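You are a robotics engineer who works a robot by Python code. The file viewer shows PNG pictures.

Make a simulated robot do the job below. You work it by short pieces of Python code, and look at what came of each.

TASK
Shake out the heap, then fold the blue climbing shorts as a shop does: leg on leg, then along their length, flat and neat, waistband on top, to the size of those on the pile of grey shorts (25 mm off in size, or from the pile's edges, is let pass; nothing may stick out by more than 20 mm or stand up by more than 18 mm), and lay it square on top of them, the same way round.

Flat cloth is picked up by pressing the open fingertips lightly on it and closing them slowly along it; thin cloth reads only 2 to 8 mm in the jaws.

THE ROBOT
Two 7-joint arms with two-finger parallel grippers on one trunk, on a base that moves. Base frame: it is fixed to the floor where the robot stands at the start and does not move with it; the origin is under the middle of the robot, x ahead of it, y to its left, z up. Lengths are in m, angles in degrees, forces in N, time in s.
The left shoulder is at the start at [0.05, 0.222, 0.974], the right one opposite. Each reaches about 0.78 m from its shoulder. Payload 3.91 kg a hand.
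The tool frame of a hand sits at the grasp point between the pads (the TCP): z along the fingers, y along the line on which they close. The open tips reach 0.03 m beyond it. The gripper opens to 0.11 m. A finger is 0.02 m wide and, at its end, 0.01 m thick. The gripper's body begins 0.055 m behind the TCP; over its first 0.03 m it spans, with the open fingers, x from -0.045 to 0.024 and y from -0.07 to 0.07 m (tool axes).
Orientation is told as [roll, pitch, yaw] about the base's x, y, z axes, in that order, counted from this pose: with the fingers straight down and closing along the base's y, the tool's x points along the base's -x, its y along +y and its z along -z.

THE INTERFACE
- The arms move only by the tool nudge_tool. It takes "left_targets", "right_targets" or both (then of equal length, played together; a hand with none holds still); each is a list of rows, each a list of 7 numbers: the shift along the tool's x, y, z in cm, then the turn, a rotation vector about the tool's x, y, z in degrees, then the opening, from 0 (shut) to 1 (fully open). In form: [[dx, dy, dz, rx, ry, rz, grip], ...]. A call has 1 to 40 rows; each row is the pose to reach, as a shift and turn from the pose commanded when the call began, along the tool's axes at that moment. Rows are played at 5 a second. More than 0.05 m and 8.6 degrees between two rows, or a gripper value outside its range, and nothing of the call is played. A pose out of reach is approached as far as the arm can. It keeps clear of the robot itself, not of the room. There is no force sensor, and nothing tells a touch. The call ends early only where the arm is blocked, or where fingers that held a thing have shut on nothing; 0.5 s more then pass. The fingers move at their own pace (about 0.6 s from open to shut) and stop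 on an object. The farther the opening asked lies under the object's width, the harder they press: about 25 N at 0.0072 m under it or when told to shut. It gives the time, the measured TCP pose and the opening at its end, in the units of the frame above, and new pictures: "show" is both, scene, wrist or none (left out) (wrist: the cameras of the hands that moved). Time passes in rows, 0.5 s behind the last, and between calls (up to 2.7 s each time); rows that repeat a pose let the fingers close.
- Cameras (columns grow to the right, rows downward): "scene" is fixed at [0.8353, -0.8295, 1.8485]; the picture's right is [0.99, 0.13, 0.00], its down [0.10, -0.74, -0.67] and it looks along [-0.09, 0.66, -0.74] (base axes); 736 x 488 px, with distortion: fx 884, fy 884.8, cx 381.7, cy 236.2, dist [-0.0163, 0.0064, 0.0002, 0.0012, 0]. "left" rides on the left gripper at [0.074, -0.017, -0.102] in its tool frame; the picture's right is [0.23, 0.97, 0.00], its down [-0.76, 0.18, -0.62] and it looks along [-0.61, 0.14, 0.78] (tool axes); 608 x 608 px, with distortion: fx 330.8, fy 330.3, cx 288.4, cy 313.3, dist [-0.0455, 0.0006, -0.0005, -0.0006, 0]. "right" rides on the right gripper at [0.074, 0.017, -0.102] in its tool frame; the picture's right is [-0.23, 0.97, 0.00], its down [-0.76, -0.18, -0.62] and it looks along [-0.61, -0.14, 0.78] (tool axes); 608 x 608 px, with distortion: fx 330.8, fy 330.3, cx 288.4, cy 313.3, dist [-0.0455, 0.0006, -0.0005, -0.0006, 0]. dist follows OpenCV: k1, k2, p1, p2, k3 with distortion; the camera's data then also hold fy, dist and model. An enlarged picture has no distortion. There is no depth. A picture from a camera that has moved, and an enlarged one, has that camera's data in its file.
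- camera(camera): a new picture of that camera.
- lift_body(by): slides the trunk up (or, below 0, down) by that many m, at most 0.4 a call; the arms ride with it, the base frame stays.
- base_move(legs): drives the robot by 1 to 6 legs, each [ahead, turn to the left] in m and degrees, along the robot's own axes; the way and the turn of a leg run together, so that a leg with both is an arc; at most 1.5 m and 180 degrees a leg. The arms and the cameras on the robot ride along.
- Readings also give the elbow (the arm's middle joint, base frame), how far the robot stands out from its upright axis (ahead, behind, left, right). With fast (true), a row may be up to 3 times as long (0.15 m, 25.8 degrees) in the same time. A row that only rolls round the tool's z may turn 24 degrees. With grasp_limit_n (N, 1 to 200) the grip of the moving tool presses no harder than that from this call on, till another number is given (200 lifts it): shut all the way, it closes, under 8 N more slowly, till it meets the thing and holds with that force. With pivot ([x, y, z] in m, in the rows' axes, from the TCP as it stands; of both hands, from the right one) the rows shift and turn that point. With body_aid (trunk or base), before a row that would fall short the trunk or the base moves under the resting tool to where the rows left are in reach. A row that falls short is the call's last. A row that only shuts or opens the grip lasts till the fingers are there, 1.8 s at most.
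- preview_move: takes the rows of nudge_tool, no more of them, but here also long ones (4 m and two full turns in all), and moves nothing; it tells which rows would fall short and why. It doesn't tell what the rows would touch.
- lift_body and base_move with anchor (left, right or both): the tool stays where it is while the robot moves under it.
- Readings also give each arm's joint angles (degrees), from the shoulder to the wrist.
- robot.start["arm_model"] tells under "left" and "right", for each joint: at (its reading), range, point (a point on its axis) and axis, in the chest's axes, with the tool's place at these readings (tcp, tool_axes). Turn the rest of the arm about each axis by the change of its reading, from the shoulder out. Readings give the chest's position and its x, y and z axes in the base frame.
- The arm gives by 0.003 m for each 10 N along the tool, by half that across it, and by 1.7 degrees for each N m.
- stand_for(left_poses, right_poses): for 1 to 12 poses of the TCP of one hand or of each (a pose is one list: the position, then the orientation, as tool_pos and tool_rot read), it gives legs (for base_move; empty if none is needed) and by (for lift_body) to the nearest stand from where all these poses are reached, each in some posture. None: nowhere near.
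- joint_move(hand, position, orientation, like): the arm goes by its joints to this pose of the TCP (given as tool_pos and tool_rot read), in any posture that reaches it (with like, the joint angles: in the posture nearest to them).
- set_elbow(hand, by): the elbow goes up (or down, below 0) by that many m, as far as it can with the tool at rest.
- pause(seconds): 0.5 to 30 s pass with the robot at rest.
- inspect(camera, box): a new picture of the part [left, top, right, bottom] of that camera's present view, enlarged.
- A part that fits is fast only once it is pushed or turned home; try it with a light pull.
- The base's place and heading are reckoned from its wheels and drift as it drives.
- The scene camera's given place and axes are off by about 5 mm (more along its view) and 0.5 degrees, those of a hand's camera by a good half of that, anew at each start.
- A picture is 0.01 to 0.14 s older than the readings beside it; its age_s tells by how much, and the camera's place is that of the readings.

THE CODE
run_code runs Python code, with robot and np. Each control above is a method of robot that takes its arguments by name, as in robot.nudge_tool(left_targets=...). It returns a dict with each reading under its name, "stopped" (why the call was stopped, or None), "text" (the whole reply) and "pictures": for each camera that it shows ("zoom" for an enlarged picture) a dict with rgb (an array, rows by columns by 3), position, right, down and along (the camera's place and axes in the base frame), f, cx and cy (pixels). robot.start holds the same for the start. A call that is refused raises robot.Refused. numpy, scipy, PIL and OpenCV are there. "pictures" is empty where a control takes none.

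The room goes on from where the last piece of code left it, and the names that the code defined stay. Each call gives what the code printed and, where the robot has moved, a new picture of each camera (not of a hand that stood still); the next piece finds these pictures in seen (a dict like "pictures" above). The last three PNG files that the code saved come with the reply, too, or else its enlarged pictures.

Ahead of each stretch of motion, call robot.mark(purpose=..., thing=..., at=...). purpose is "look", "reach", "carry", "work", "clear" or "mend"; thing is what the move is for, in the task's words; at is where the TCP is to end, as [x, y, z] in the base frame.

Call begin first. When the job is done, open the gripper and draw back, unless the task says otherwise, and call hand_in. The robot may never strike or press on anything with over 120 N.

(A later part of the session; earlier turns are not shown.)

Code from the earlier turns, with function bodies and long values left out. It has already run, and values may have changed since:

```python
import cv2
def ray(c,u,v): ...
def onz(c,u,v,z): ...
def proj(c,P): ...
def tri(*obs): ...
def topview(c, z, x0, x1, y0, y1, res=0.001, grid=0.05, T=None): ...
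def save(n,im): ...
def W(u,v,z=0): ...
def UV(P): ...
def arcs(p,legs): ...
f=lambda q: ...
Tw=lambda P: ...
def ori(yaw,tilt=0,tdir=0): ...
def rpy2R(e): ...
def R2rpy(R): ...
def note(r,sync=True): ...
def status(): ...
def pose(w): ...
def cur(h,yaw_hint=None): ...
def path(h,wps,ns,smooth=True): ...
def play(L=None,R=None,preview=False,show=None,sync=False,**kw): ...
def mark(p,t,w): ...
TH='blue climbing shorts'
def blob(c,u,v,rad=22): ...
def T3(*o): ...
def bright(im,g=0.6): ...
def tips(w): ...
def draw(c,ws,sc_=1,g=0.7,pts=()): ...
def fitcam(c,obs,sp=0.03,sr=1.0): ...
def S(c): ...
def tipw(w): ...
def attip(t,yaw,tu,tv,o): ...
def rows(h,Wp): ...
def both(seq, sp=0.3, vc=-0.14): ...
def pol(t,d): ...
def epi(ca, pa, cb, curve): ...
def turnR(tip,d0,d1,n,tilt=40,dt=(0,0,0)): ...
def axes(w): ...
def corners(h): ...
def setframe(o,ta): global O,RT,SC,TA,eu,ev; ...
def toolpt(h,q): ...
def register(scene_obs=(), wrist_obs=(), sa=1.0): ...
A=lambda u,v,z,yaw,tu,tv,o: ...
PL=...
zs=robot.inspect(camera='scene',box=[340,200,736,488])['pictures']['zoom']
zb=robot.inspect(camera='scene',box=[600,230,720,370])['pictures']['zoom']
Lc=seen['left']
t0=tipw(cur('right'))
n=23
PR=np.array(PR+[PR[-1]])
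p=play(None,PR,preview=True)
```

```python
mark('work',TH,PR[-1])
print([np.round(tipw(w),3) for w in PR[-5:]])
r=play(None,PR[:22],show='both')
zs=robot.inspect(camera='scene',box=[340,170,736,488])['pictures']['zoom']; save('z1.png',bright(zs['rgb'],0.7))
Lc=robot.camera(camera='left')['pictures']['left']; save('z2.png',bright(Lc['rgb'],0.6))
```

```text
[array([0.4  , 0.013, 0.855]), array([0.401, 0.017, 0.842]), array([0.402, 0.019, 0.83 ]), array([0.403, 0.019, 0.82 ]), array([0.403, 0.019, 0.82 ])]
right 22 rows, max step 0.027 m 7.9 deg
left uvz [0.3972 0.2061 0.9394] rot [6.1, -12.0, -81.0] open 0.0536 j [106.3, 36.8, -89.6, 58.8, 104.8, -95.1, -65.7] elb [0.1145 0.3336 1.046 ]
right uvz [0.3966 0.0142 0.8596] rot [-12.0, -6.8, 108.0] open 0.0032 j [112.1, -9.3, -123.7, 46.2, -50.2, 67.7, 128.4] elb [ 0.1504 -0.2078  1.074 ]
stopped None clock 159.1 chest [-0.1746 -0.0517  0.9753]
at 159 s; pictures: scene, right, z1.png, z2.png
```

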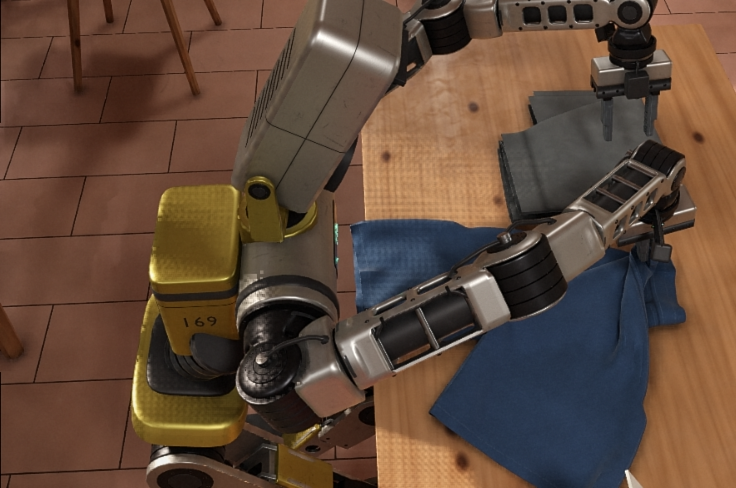

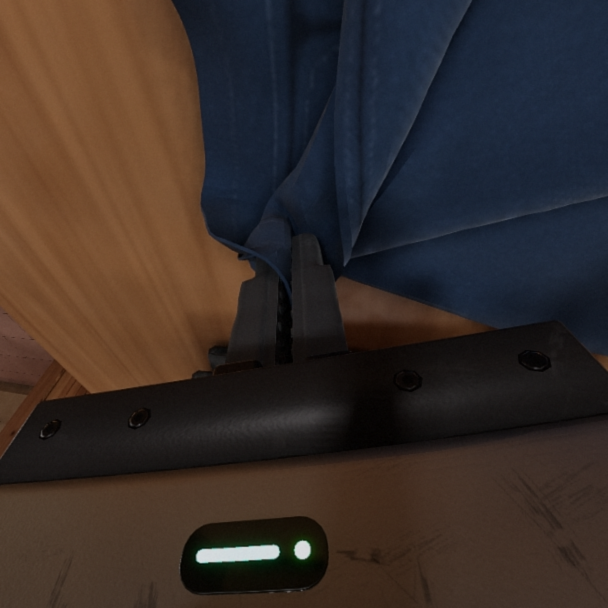

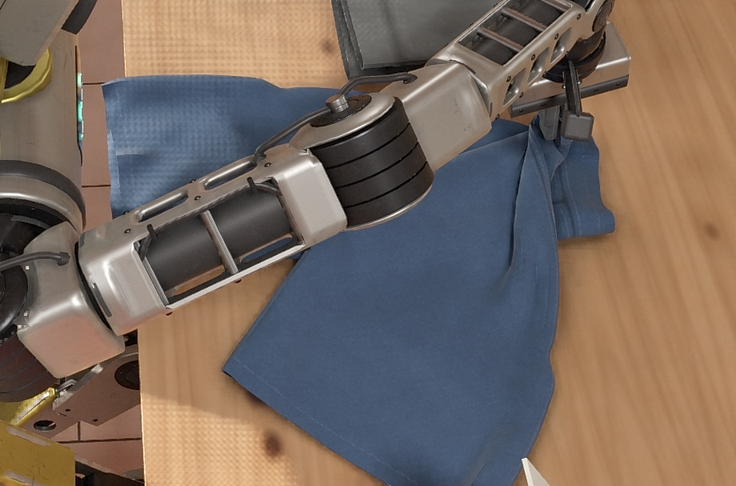

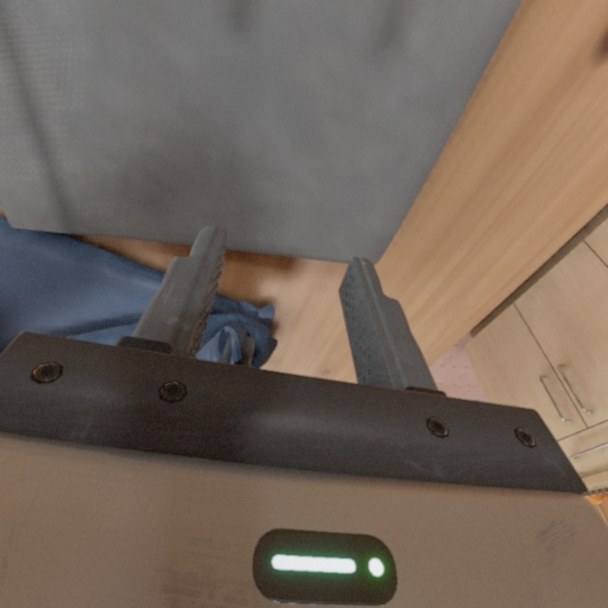

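```python
save('top.png',bright(topview(S(zs),0.806,-0.1,0.52,-0.38,0.2,0.0007,T=Tw)))
zb=robot.inspect(camera='scene',box=[590,220,710,400])['pictures']['zoom']; save('z1.png',bright(zb['rgb'],0.55))
zr=robot.inspect(camera='right',box=[130,0,480,350])['pictures']['zoom']; save('z2.png',bright(zr['rgb'],0.5))
```

```text
at 159 s; pictures: top.png, z1.png, z2.png
```

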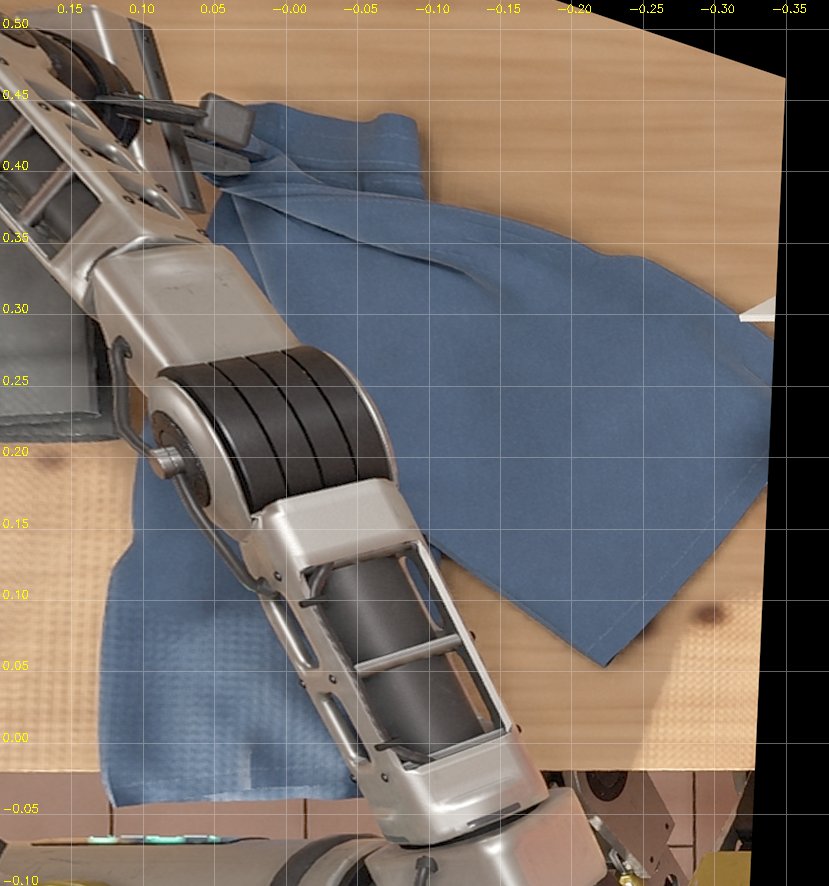

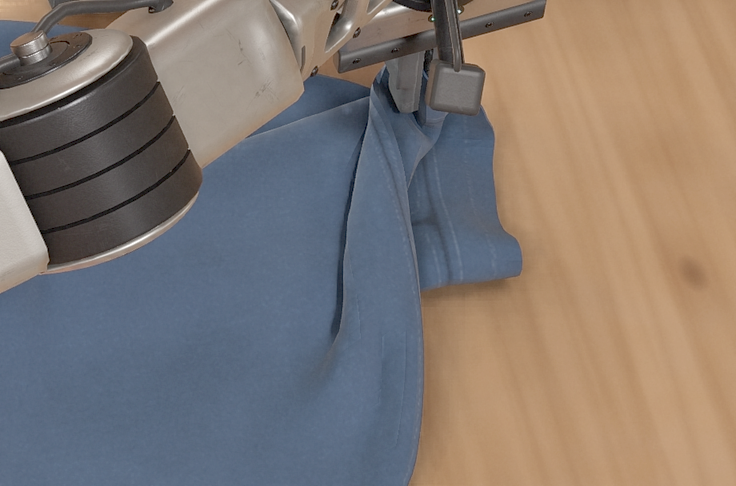

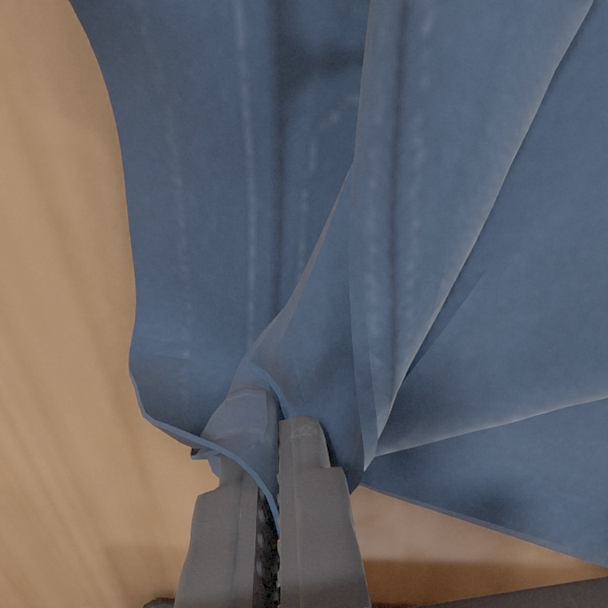

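```python
zl=robot.inspect(camera='left',box=[180,270,300,390])['pictures']['zoom']; save('z3.png',bright(zl['rgb'],0.55))
Rc=robot.camera(camera='right')['pictures']['right']
save('topR.png',bright(topview(Rc,0.81,0.25,0.50,-0.12,0.12,0.0004,grid=0.02,T=Tw),0.5))
```

```text
at 159 s; pictures: z3.png, topR.png
```

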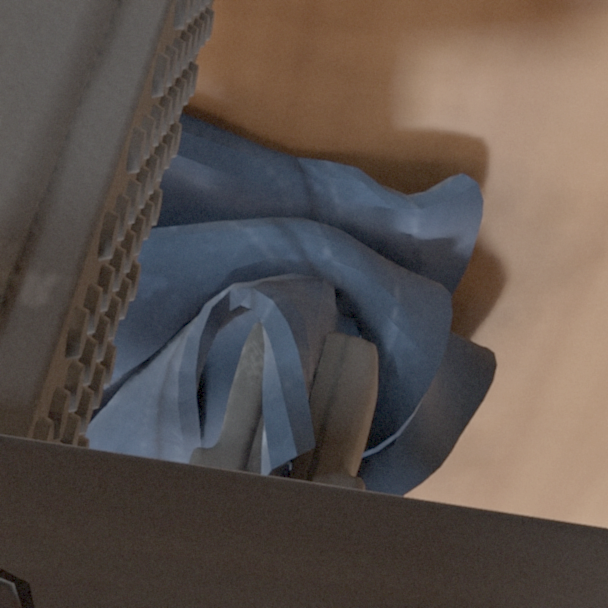

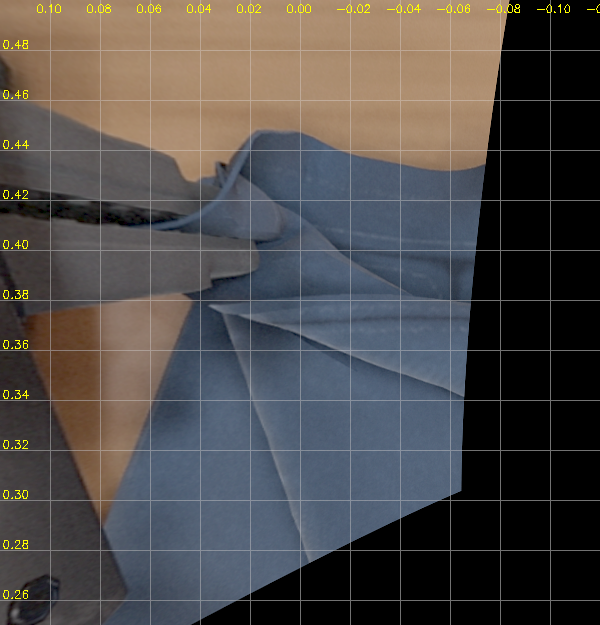

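```python
t0=tipw(cur('right')); print(t0,cur('right'))
n=21; PR=[]; y0=cur('right')[3]
for i in range(1,n+1):
    s=i/n; a=np.radians(172-(172-35)*s)
    v=-0.135-0.152*np.cos(a); z=0.812+0.135*np.sin(a); u=0.402-0.008*np.sin(a)
    PR.append(A(u,v,z,y0+(-90-y0)*s,11-6*s,9*(1-s),0))
PR=np.array(PR)
c=cur('left')
PL=path('left',[c,A(0.405,0.03,0.875,-90,3,-2,0.05)],[11,10])
p=play(PL,PR,preview=True)
if 'every row is in reach' in p['text']:
    mark('mend',TH,PR[-1])
    r=play(PL,PR,show='both')
    zl=robot.inspect(camera='left',box=[150,90,430,370])['pictures']['zoom']; save('z3.png',bright(zl['rgb'],0.55))
    zb=robot.inspect(camera='scene',box=[590,200,710,340])['pictures']['zoom']; save('z1.png',bright(zb['rgb'],0.55))
```

```text
[0.4022 0.0185 0.8298] [   0.3966    0.0141    0.859  -262.1739   10.6957    8.6087    0.    ]
left 21 rows, max step 0.026 m 1.5 deg
right 21 rows, max step 0.017 m 8.2 deg
every row is in reach
left 21 rows, max step 0.026 m 1.5 deg
right 21 rows, max step 0.017 m 8.2 deg
left uvz [0.404  0.0308 0.9051] rot [3.0, -2.0, -80.6] open 0.0506 j [105.1, 9.7, -95.0, 49.0, 102.4, -94.3, -50.8] elb [0.1615 0.203  1.051 ]
right uvz [ 0.395  -0.2595  0.9197] rot [5.0, -0.2, -80.3] open 0.0032 j [114.4, 28.3, -108.7, 63.3, -70.9, 89.8, -57.8] elb [ 0.1257 -0.3974  1.082 ]
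stopped None clock 164.0 chest [-0.1745 -0.0516  0.9753]
at 164 s; pictures: scene, right, left, z3.png, z1.png
```

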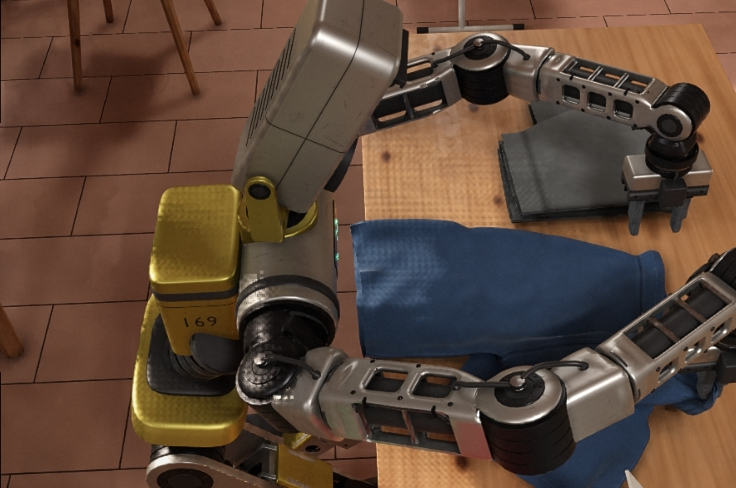

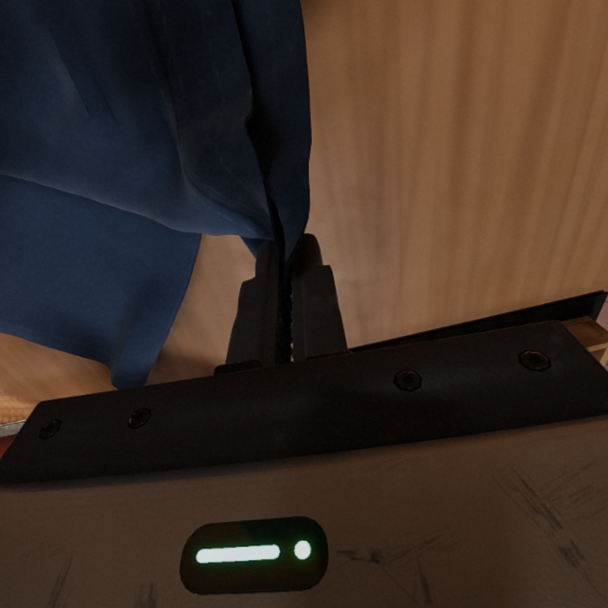

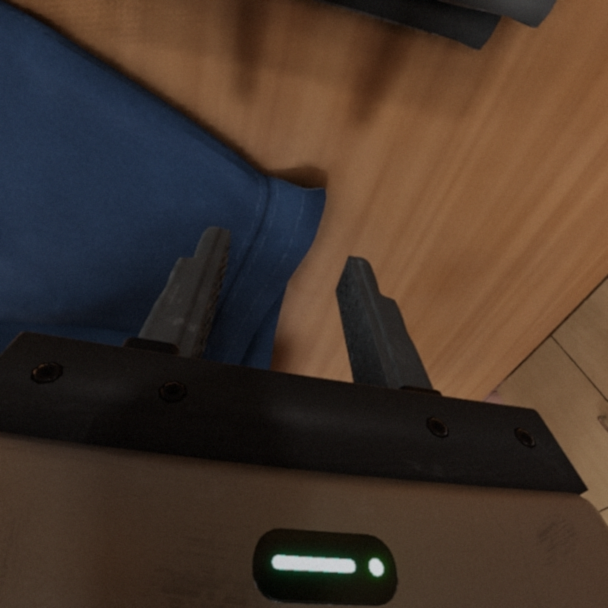

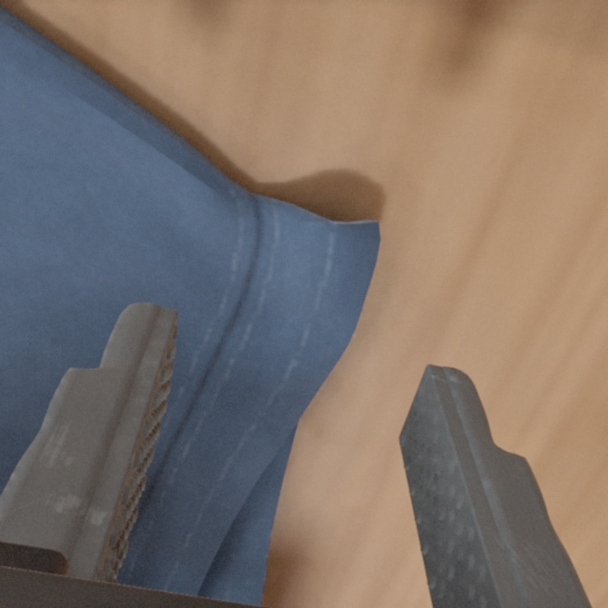

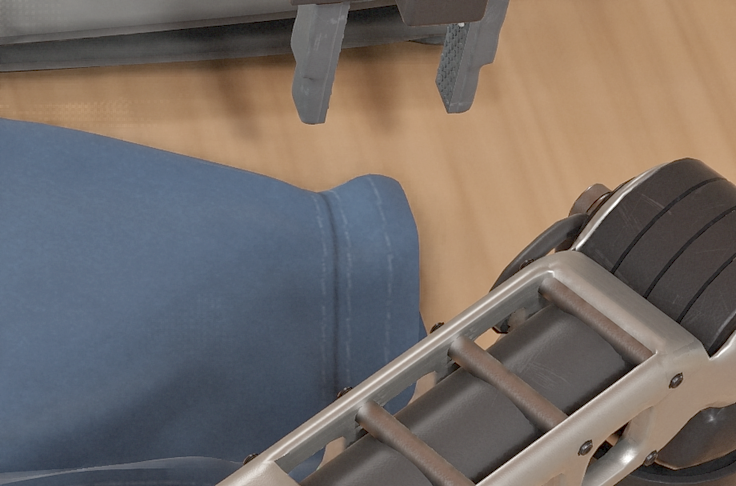

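```python
print(T3((zl,380,222),(S(zb),388,176)),T3((zl,255,195),(S(zb),328,192)),[UV(onz(zl,*p,0.808)) for p in[(350,340),(300,425),(265,560)]])
g=A(0.408,0.016,0.8005,-90,1,-1,0.05)
save('z3.png',draw(zl,[g],1,0.55))
```

```text
(array([0.4282, 0.0435, 0.8089]), [0.001, 0.001]) (array([0.397 , 0.0402, 0.8037]), [0.0033, 0.0033]) [array([0.4313, 0.0051, 0.808 ]), array([ 0.4232, -0.0305,  0.808 ]), array([ 0.4246, -0.1001,  0.808 ])]
at 164 s; pictures: z3.png
```

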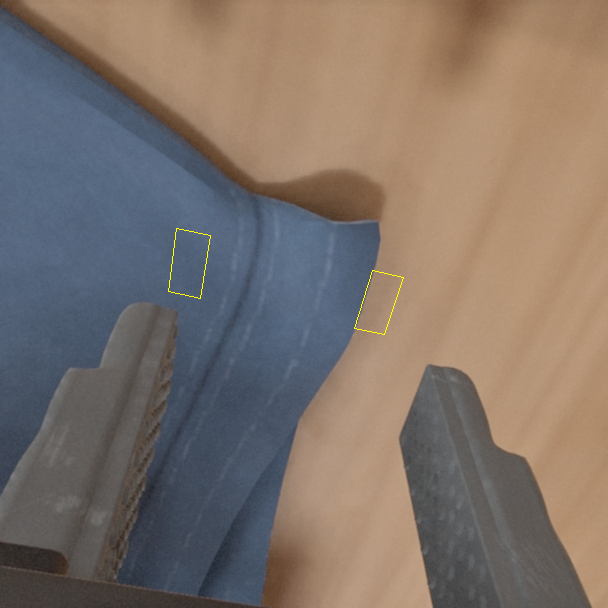

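```python
g=A(0.411,0.020,0.8005,-90,-1.5,-1,0.05)
PL=np.r_[path('left',[A(0.411,0.020,0.82,-90,-1.5,-1,0.05),g],[3,3]),[g[:6]+[o] for o in(0.05,0.043,0.036,0.029,0.022,0.014,0,0)]]
p=play(PL,None,preview=True)
if 'every row is in reach' in p['text']:
    mark('mend',TH,g)
    r=play(PL,None,show='both'); print(g)
    zl=robot.inspect(camera='left',box=[170,140,400,370])['pictures']['zoom']; save('z3.png',bright(zl['rgb'],0.55))
    zb=robot.inspect(camera='scene',box=[590,200,710,340])['pictures']['zoom']; save('z1.png',bright(zb['rgb'],0.55))
```

```text
left 14 rows, max step 0.024 m 2.2 deg
every row is in reach
left 14 rows, max step 0.024 m 2.2 deg
left uvz [0.4121 0.0198 0.8339] rot [-1.2, -1.4, -80.5] open 0.0081 j [96.9, 4.5, -95.2, 40.4, 99.8, -92.5, -54.5] elb [0.1711 0.175  1.009 ]
right uvz [ 0.3947 -0.2594  0.9197] rot [5.1, -0.2, -80.4] open 0.0032 j [114.4, 28.2, -108.7, 63.2, -70.9, 89.8, -57.7] elb [ 0.1269 -0.3965  1.082 ]
stopped None clock 173.1 chest [-0.1749 -0.0518  0.9753]
[np.float64(0.4117852685782495), np.float64(0.020523512385499536), np.float64(0.8304851511258863), -90, -1.5, -1, 0.05]
at 173 s; pictures: scene, left, z3.png, z1.png
```

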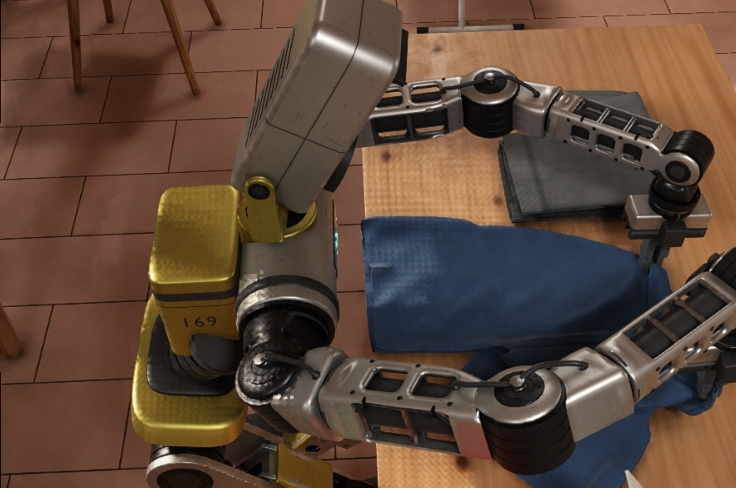

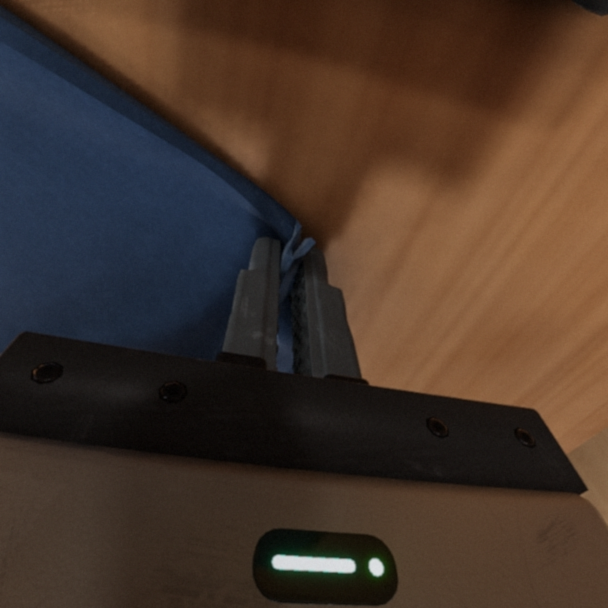

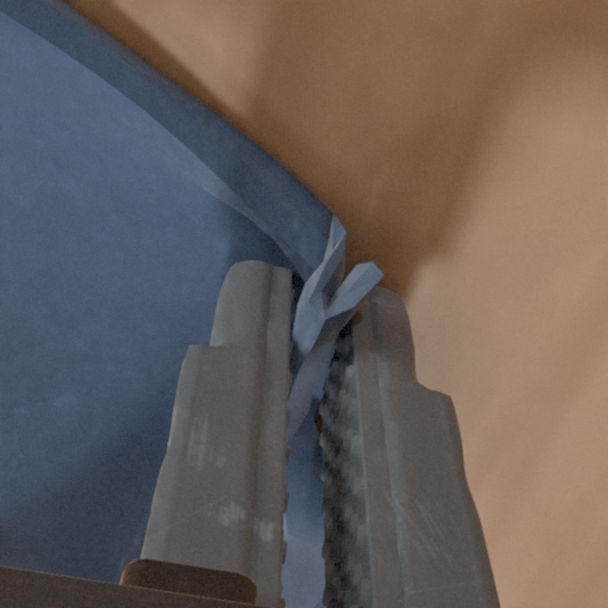

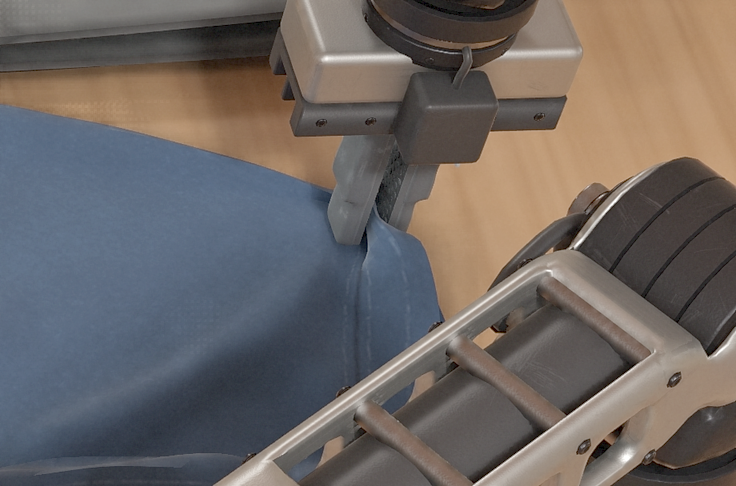

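```python
mark('mend',TH,[-0.12,0.02,1.14])
PL=path('left',[[0.39,0.022,0.93,-90,10,0,0],[0.25,0.022,1.15,-90,36,0,0]],[4,8])
PR=path('right',[[0.385,-0.27,0.96,-90,12,0,0],[0.25,-0.282,1.15,-90,36,0,0]],[4,8])
p=play(PL,PR,preview=True)
if 'every row is in reach' in p['text']:
    r=play(PL,PR)
    r=robot.base_move(legs=[[-0.37,0]]); note(r); status()
    robot.pause(seconds=2)
    za=robot.inspect(camera='scene',box=[150,90,480,488])['pictures']['zoom']; save('z1.png',bright(za['rgb'],0.6))
```

```text
left 12 rows, max step 0.038 m 3.5 deg
right 12 rows, max step 0.041 m 3.7 deg
every row is in reach
left 12 rows, max step 0.038 m 3.5 deg
right 12 rows, max step 0.041 m 3.7 deg
left uvz [0.2505 0.0221 1.1493] rot [35.9, -0.3, -80.6] open 0.0057 j [137.1, 23.9, -84.4, 88.9, 100.4, -99.9, -23.7] elb [0.063  0.2743 1.182 ]
right uvz [ 0.2506 -0.2819  1.1495] rot [36.0, -0.2, -80.3] open 0.0032 j [148.9, 48.1, -100.2, 96.5, -74.3, 95.4, -42.3] elb [-0.009  -0.4812  1.156 ]
stopped None clock 176.0 chest [-0.174  -0.0517  0.9754]
left uvz [-0.1157  0.0159  1.1499] rot [35.9, -0.2, -81.4] open 0.0056 j [137.1, 23.9, -84.4, 88.7, 100.4, -99.9, -23.8] elb [-0.2987  0.27    1.182 ]
right uvz [-0.1203 -0.2888  1.1499] rot [36.0, -0.2, -81.2] open 0.0032 j [148.8, 48.0, -100.2, 96.4, -74.3, 95.4, -42.3] elb [-0.3827 -0.4845  1.156 ]
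stopped None clock 178.7 chest [-0.5417 -0.0522  0.9755]
at 181 s; pictures: scene, right, left, z1.png
```

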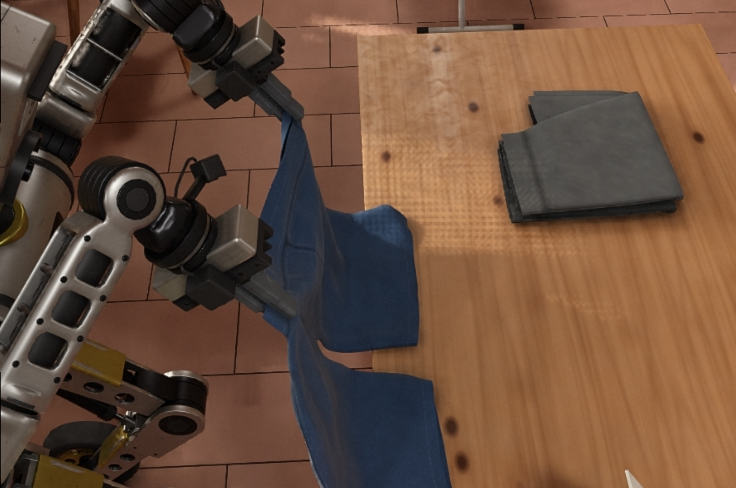

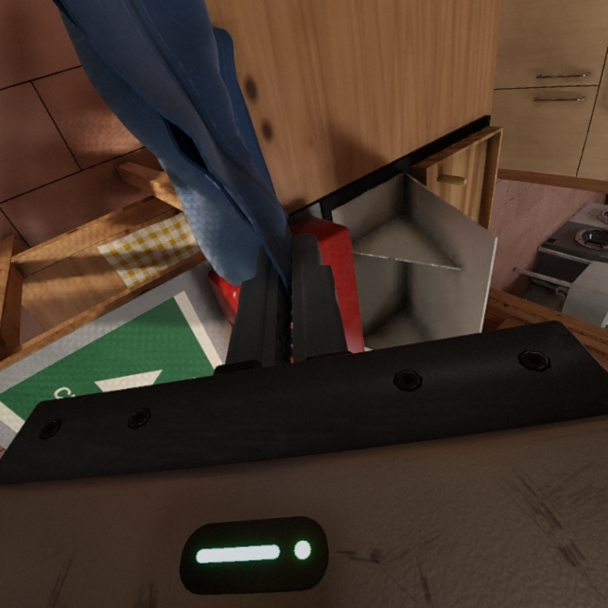

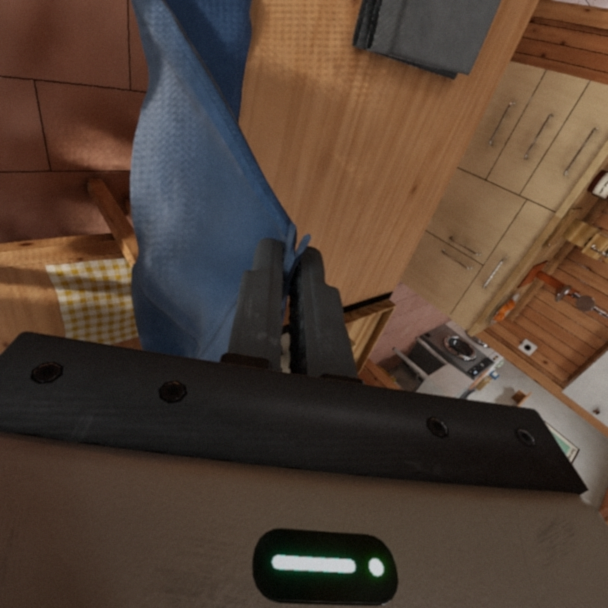

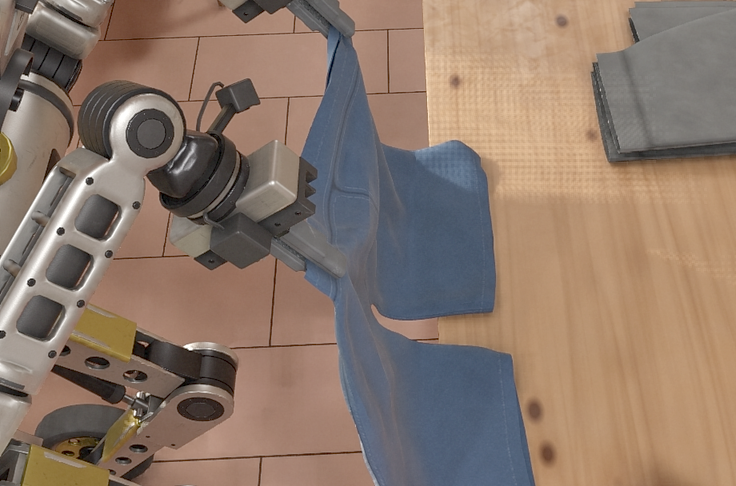

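```python
seq=[(-0.145,1.19,40)]*2+[(-0.165,1.07,34)]*2+[(-0.14,1.17,40)]*2+[(-0.14,1.08,33)]*2
PL,PR=both(seq,0.306,-0.1365)
r=play(PL,PR,fast=True)
robot.pause(seconds=2)
za=robot.inspect(camera='scene',box=[150,90,480,488])['pictures']['zoom']; save('z1.png',bright(za['rgb'],0.6))
```

```text
left 8 rows, max step 0.122 m 7.0 deg
right 8 rows, max step 0.122 m 7.0 deg
left uvz [-0.1396  0.0165  1.0803] rot [33.0, -0.2, -80.4] open 0.0056 j [133.3, 28.3, -85.8, 103.9, 101.0, -96.7, -12.7] elb [-0.2921  0.2912  1.162 ]
right uvz [-0.1395 -0.2894  1.0801] rot [33.2, 0.0, -80.6] open 0.0032 j [146.4, 55.5, -102.2, 111.1, -75.3, 91.7, -36.0] elb [-0.3911 -0.5104  1.126 ]
stopped None clock 183.6 chest [-0.5421 -0.0523  0.9749]
at 186 s; pictures: scene, right, left, z1.png
```

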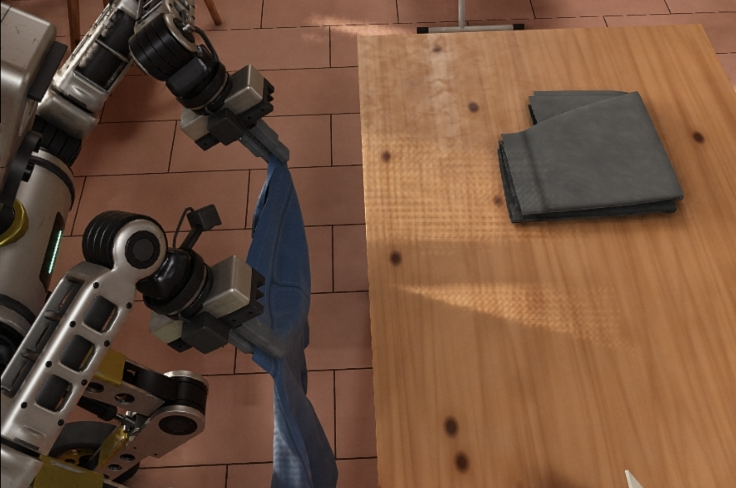

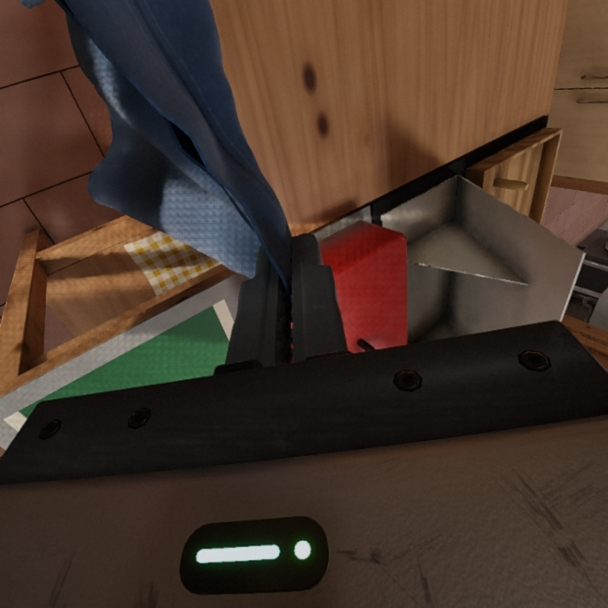

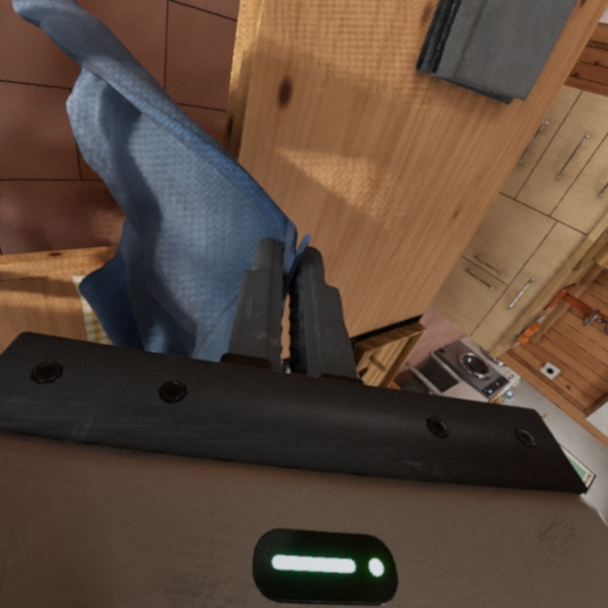

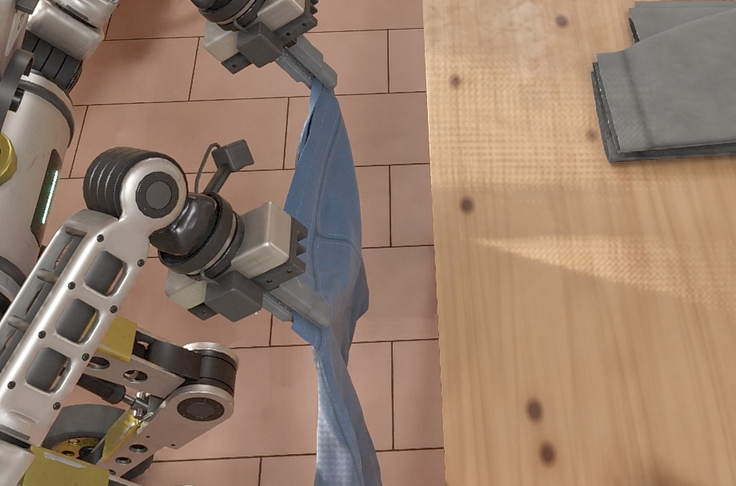

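```python
mark('work',TH,[0.43,0.02,0.84])
PL=path('left',[[-0.09,0.018,0.94,-90,24,0,0],[-0.02,0.02,0.885,-90,18,0,0],[0.065,0.02,0.875,-90,15,0,0]],[5,4,5])
PR=path('right',[[-0.09,-0.293,0.94,-90,24,0,0],[-0.02,-0.295,0.885,-90,18,0,0],[0.065,-0.295,0.875,-90,13,0,0]],[5,4,5])
p=play(PL,PR,preview=True)
if 'every row is in reach' in p['text']:
    r=play(PL,PR,show='both')
```

```text
left 14 rows, max step 0.035 m 1.9 deg
right 14 rows, max step 0.035 m 1.9 deg
every row is in reach
left 14 rows, max step 0.035 m 1.9 deg
right 14 rows, max step 0.035 m 1.9 deg
left uvz [0.0643 0.0198 0.8752] rot [15.4, -0.2, -80.4] open 0.0059 j [103.0, 12.6, -97.3, 57.9, 92.2, -82.1, -43.9] elb [-0.2019  0.2122  1.039 ]
right uvz [ 0.0644 -0.2952  0.8753] rot [13.4, 0.2, -80.2] open 0.0032 j [109.7, 30.6, -110.6, 62.0, -76.4, 77.1, -61.9] elb [-0.2438 -0.4124  1.058 ]
stopped None clock 190.1 chest [-0.5423 -0.0523  0.9752]
at 190 s; pictures: scene, right, left
```

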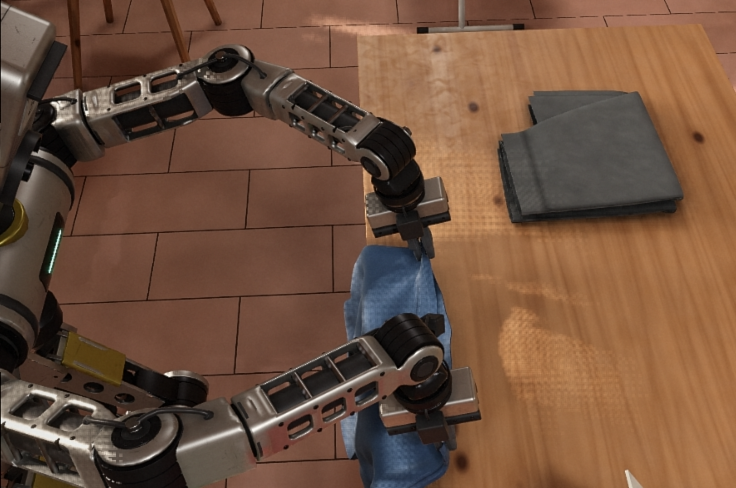

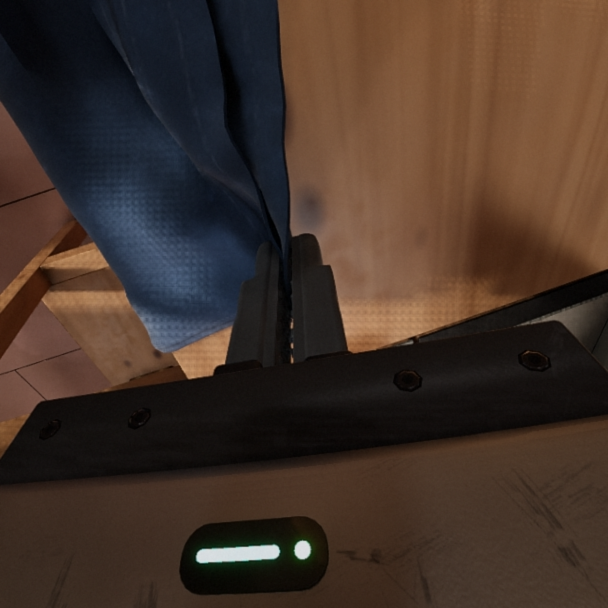

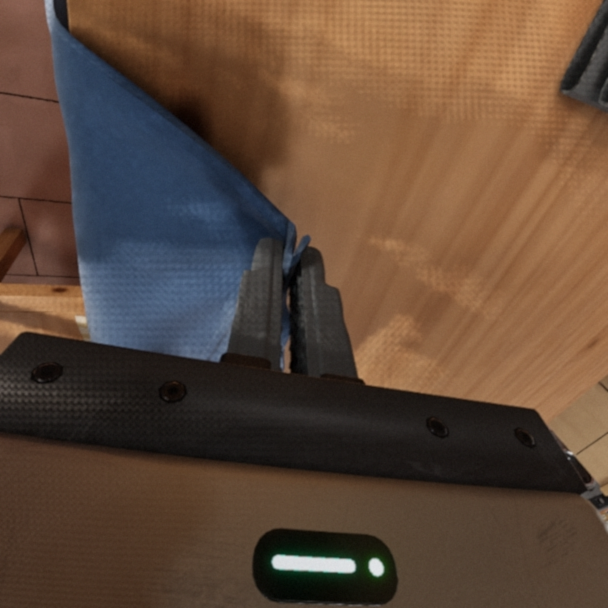

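```python
r=robot.base_move(legs=[[0.33,0]]); note(r); status()
zt=robot.inspect(camera='scene',box=[600,200,700,280])['pictures']['zoom']
im=bright(zt['rgb']).copy()
for q in proj(S(zt),corners('left')): cv2.circle(im,(int(q[0]),int(q[1])),3,(255,0,0),-1)
save('z1.png',im)
zt2=robot.inspect(camera='scene',box=[640,400,736,480])['pictures']['zoom']
im=bright(zt2['rgb']).copy()
for q in proj(S(zt2),corners('right')): cv2.circle(im,(int(q[0]),int(q[1])),3,(255,0,0),-1)
save('z2.png',im)
```

```text
left uvz [0.3931 0.0082 0.875 ] rot [14.9, -0.2, -80.9] open 0.0042 j [102.9, 12.2, -97.2, 57.1, 92.5, -82.5, -44.4] elb [0.1298 0.2012 1.0379]
right uvz [ 0.3903 -0.3071  0.8753] rot [12.9, 0.2, -80.9] open 0.0032 j [109.5, 30.2, -110.5, 61.2, -76.1, 77.6, -62.3] elb [ 0.0815 -0.4194  1.058 ]
stopped None clock 196.0 chest [-0.2142 -0.0577  0.9753]
at 196 s; pictures: scene, right, left, z1.png, z2.png
```

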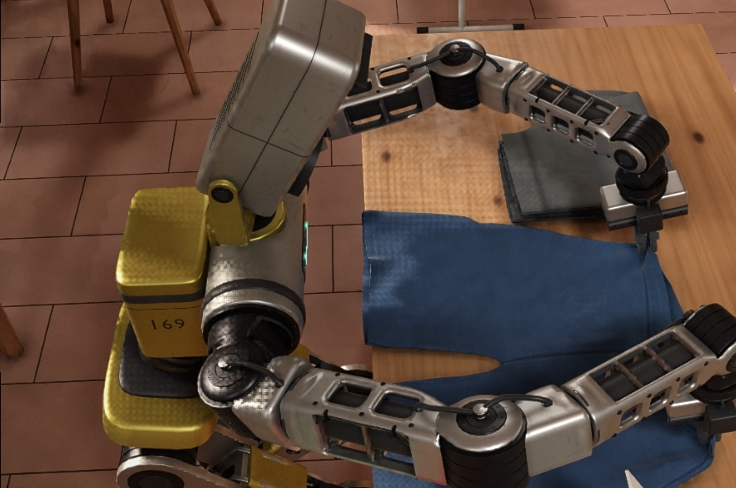

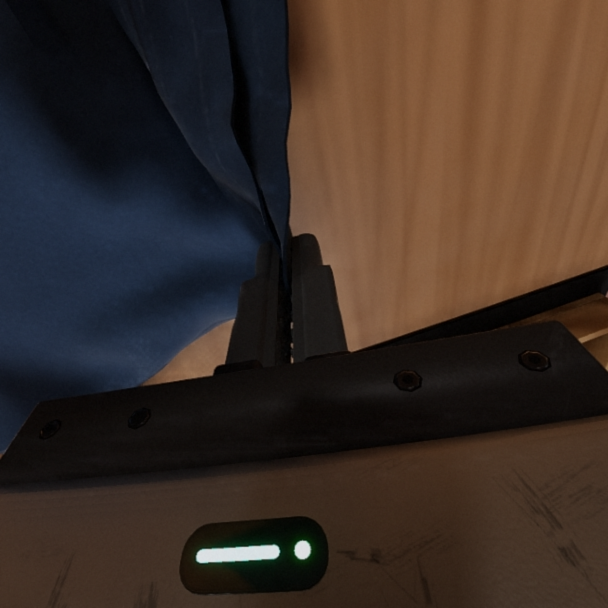

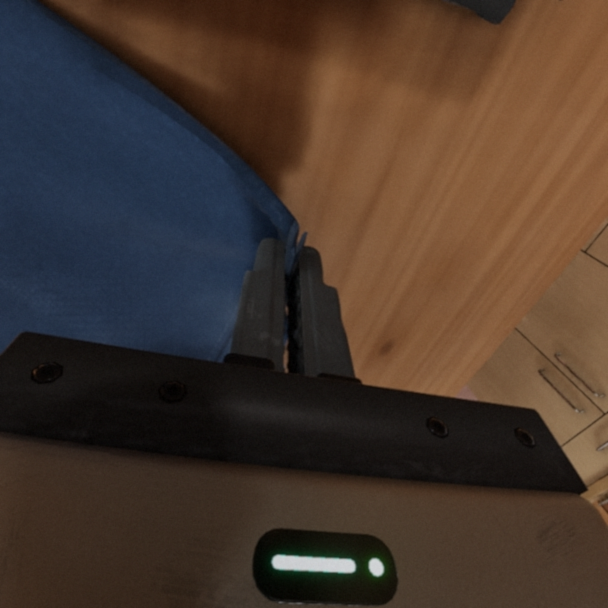

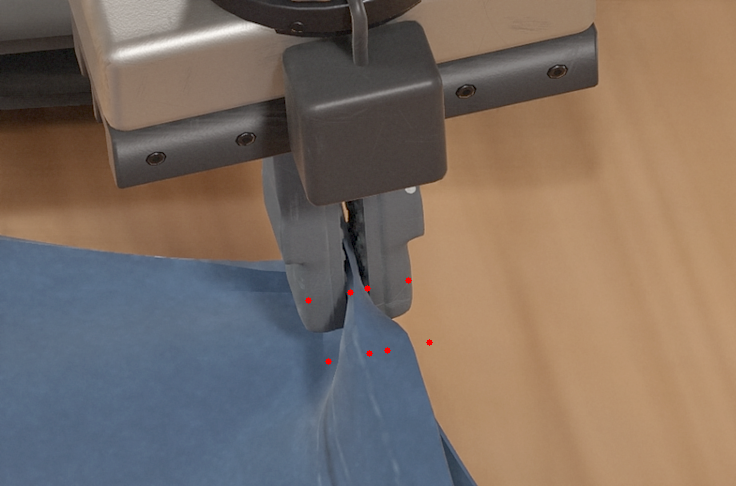

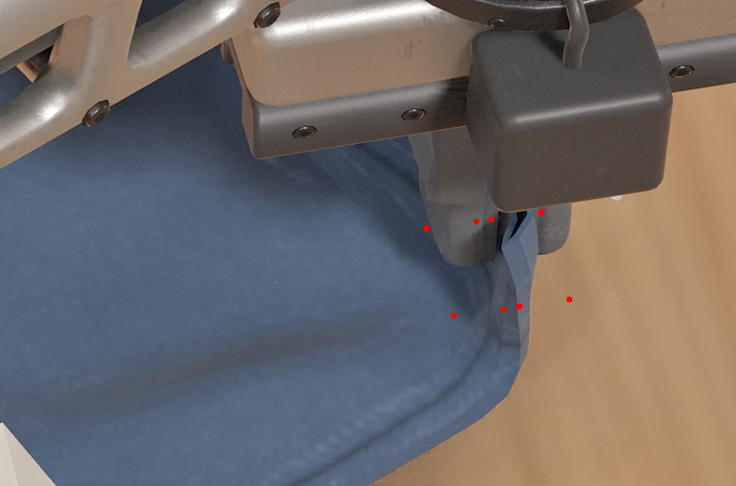

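```python
register([(zt,toolpt('left',[-0.01,0,0.029]),(357,324)),(zt2,toolpt('right',[-0.01,0,0.029]),(509,258))])
status()
zs=robot.inspect(camera='scene',box=[340,190,736,488])['pictures']['zoom']
save('top.png',bright(topview(S(zs),0.803,-0.1,0.52,-0.38,0.2,0.0007,T=Tw)))
Rc=seen['right']; print('table right edge',UV(onz(Rc,360,350,0.8)),UV(onz(Rc,606,265,0.8)))
```

```text
shift [ 0.0018 -0.0014] deg -0.7666513427916116 res mm [ 0.5 -1.1 -0.5  0.9]
left uvz [0.3906 0.0179 0.875 ] rot [14.9, -0.2, -80.9] open 0.0042 j [102.9, 12.2, -97.2, 57.1, 92.5, -82.5, -44.4] elb [0.1248 0.2074 1.0379]
right uvz [ 0.3921 -0.2974  0.8753] rot [12.9, 0.2, -80.9] open 0.0032 j [109.5, 30.2, -110.5, 61.2, -76.1, 77.6, -62.3] elb [ 0.0848 -0.4138  1.058 ]
stopped None clock 196.0 chest [-0.2158 -0.056   0.9753]
table right edge [ 0.4407 -0.4169  0.8   ] [ 0.668  -0.4164  0.8   ]
at 196 s; pictures: top.png
```

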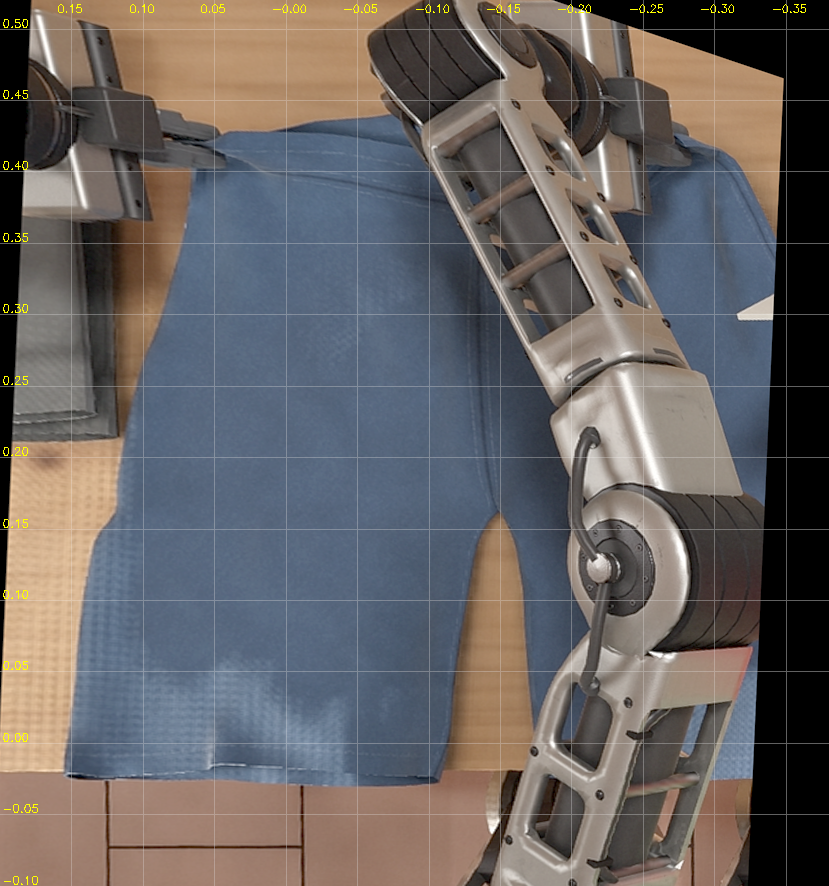

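```python
PL=path('left',[A(0.417,0.018,0.810,-90,9,0,0),A(0.418,0.018,0.810,-90,9,0,0.02),A(0.448,0.018,0.816,-90,17,0,0.03),A(0.44,0.01,0.865,-85,15,0,0.05),A(0.25,-0.04,0.90,-45,5,-3,0.09),A(0.055,-0.135,0.885,0,0,-3,0.11)],[4,2,3,2,7,7])
PR=path('right',[A(0.417,-0.297,0.811,-90,6,0,0),A(0.418,-0.297,0.811,-90,6,0,0.02),A(0.448,-0.297,0.816,-90,13,0,0.03),A(0.44,-0.285,0.865,-85,12,0,0.045),A(0.42,-0.20,0.885,-43,7,0,0.05),A(0.40,-0.138,0.875,0,4,0,0.05)],[4,2,3,2,7,7])
p=play(PL,PR,preview=True)
if 'every row is in reach' in p['text']:
    mark('work',TH,PL[3]); r=play(PL[:9],PR[:9])
    mark('reach',TH,[0.045,-0.143,0.83]); r=play(PL[9:],PR[9:],show='both')
    Lc,Rc=r['pictures']['left'],r['pictures']['right']
```

```text
left 25 rows, max step 0.034 m 6.8 deg
right 25 rows, max step 0.027 m 6.9 deg
every row is in reach
left 9 rows, max step 0.016 m 3.9 deg
right 9 rows, max step 0.016 m 3.4 deg
left uvz [0.4385 0.0179 0.8444] rot [16.9, 0.0, -81.2] open 0.0299 j [97.4, 3.1, -96.8, 36.3, 90.1, -78.2, -55.7] elb [0.1326 0.1596 1.012 ]
right uvz [ 0.44   -0.2967  0.845 ] rot [13.0, -0.1, -81.3] open 0.0296 j [101.6, 18.8, -109.4, 37.4, -74.9, 77.0, -73.2] elb [ 0.1155 -0.3588  1.026 ]
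stopped None clock 199.5 chest [-0.2154 -0.0561  0.9753]
left 16 rows, max step 0.034 m 6.8 deg
right 16 rows, max step 0.027 m 6.9 deg
left uvz [ 0.0542 -0.1337  0.9149] rot [-2.8, -0.1, 8.8] open 0.1099 j [120.4, 3.3, -89.7, 105.8, 119.1, -81.2, 101.6] elb [0.0933 0.1606 1.125 ]
right uvz [ 0.3964 -0.1384  0.9041] rot [0.1, -4.2, 8.7] open 0.0507 j [105.1, -1.8, -102.2, 26.2, -73.9, 94.2, -152.9] elb [ 0.1208 -0.2524  1.047 ]
stopped None clock 203.9 chest [-0.2154 -0.0561  0.9743]
at 204 s; pictures: scene, right, left
```

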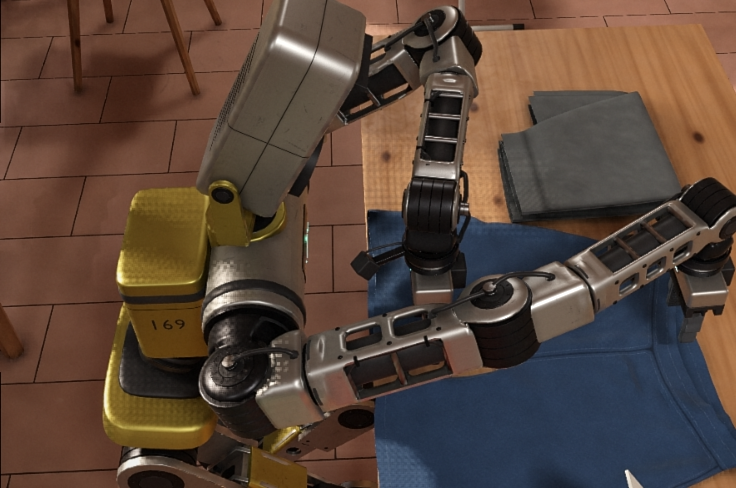

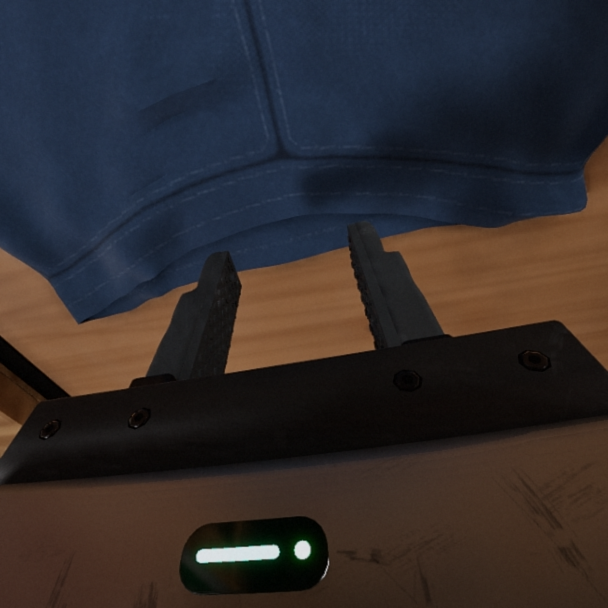

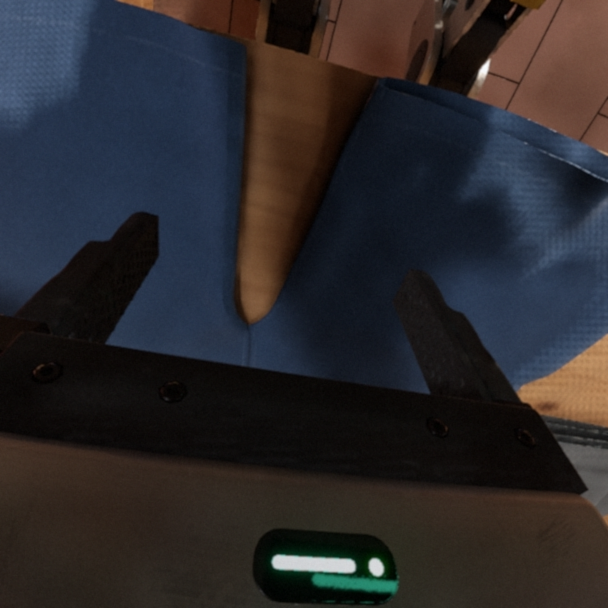

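```python
save('topL.png',bright(topview(Lc,0.804,-0.05,0.25,-0.35,0.07,0.0005,grid=0.02,T=Tw),0.6))
save('topR.png',bright(topview(Rc,0.805,0.28,0.50,-0.37,0.09,0.0005,grid=0.02,T=Tw),0.6))
zs=robot.inspect(camera='scene',box=[480,230,736,488])['pictures']['zoom']
save('top.png',bright(topview(S(zs),0.805,0.1,0.52,-0.37,0.09,0.0005,grid=0.02,T=Tw),0.6))
print('R: seam/band',UV(onz(Rc,281,154,0.806)),UV(onz(Rc,247,0,0.806)),'corners',UV(onz(Rc,78,322,0.805)),UV(onz(Rc,586,206,0.805)),UV(onz(Rc,48,279,0.805)),UV(onz(Rc,583,172,0.805)))
print('L: crotch',UV(onz(Lc,251,325,0.803)),'hems',UV(onz(Lc,245,45,0.803)),UV(onz(Lc,381,80,0.803)))
```

```text
R: seam/band [ 0.3718 -0.1351  0.806 ] [ 0.305  -0.1336  0.806 ] corners [ 0.4584 -0.3298  0.805 ] [0.4465 0.0515 0.805 ] [ 0.4144 -0.3232  0.805 ] [0.4218 0.0416 0.805 ]
L: crotch [ 0.1684 -0.1463  0.803 ] hems [-0.0184 -0.1801  0.803 ] [-0.0202 -0.1065  0.803 ]
at 204 s; pictures: topL.png, topR.png, top.png
```

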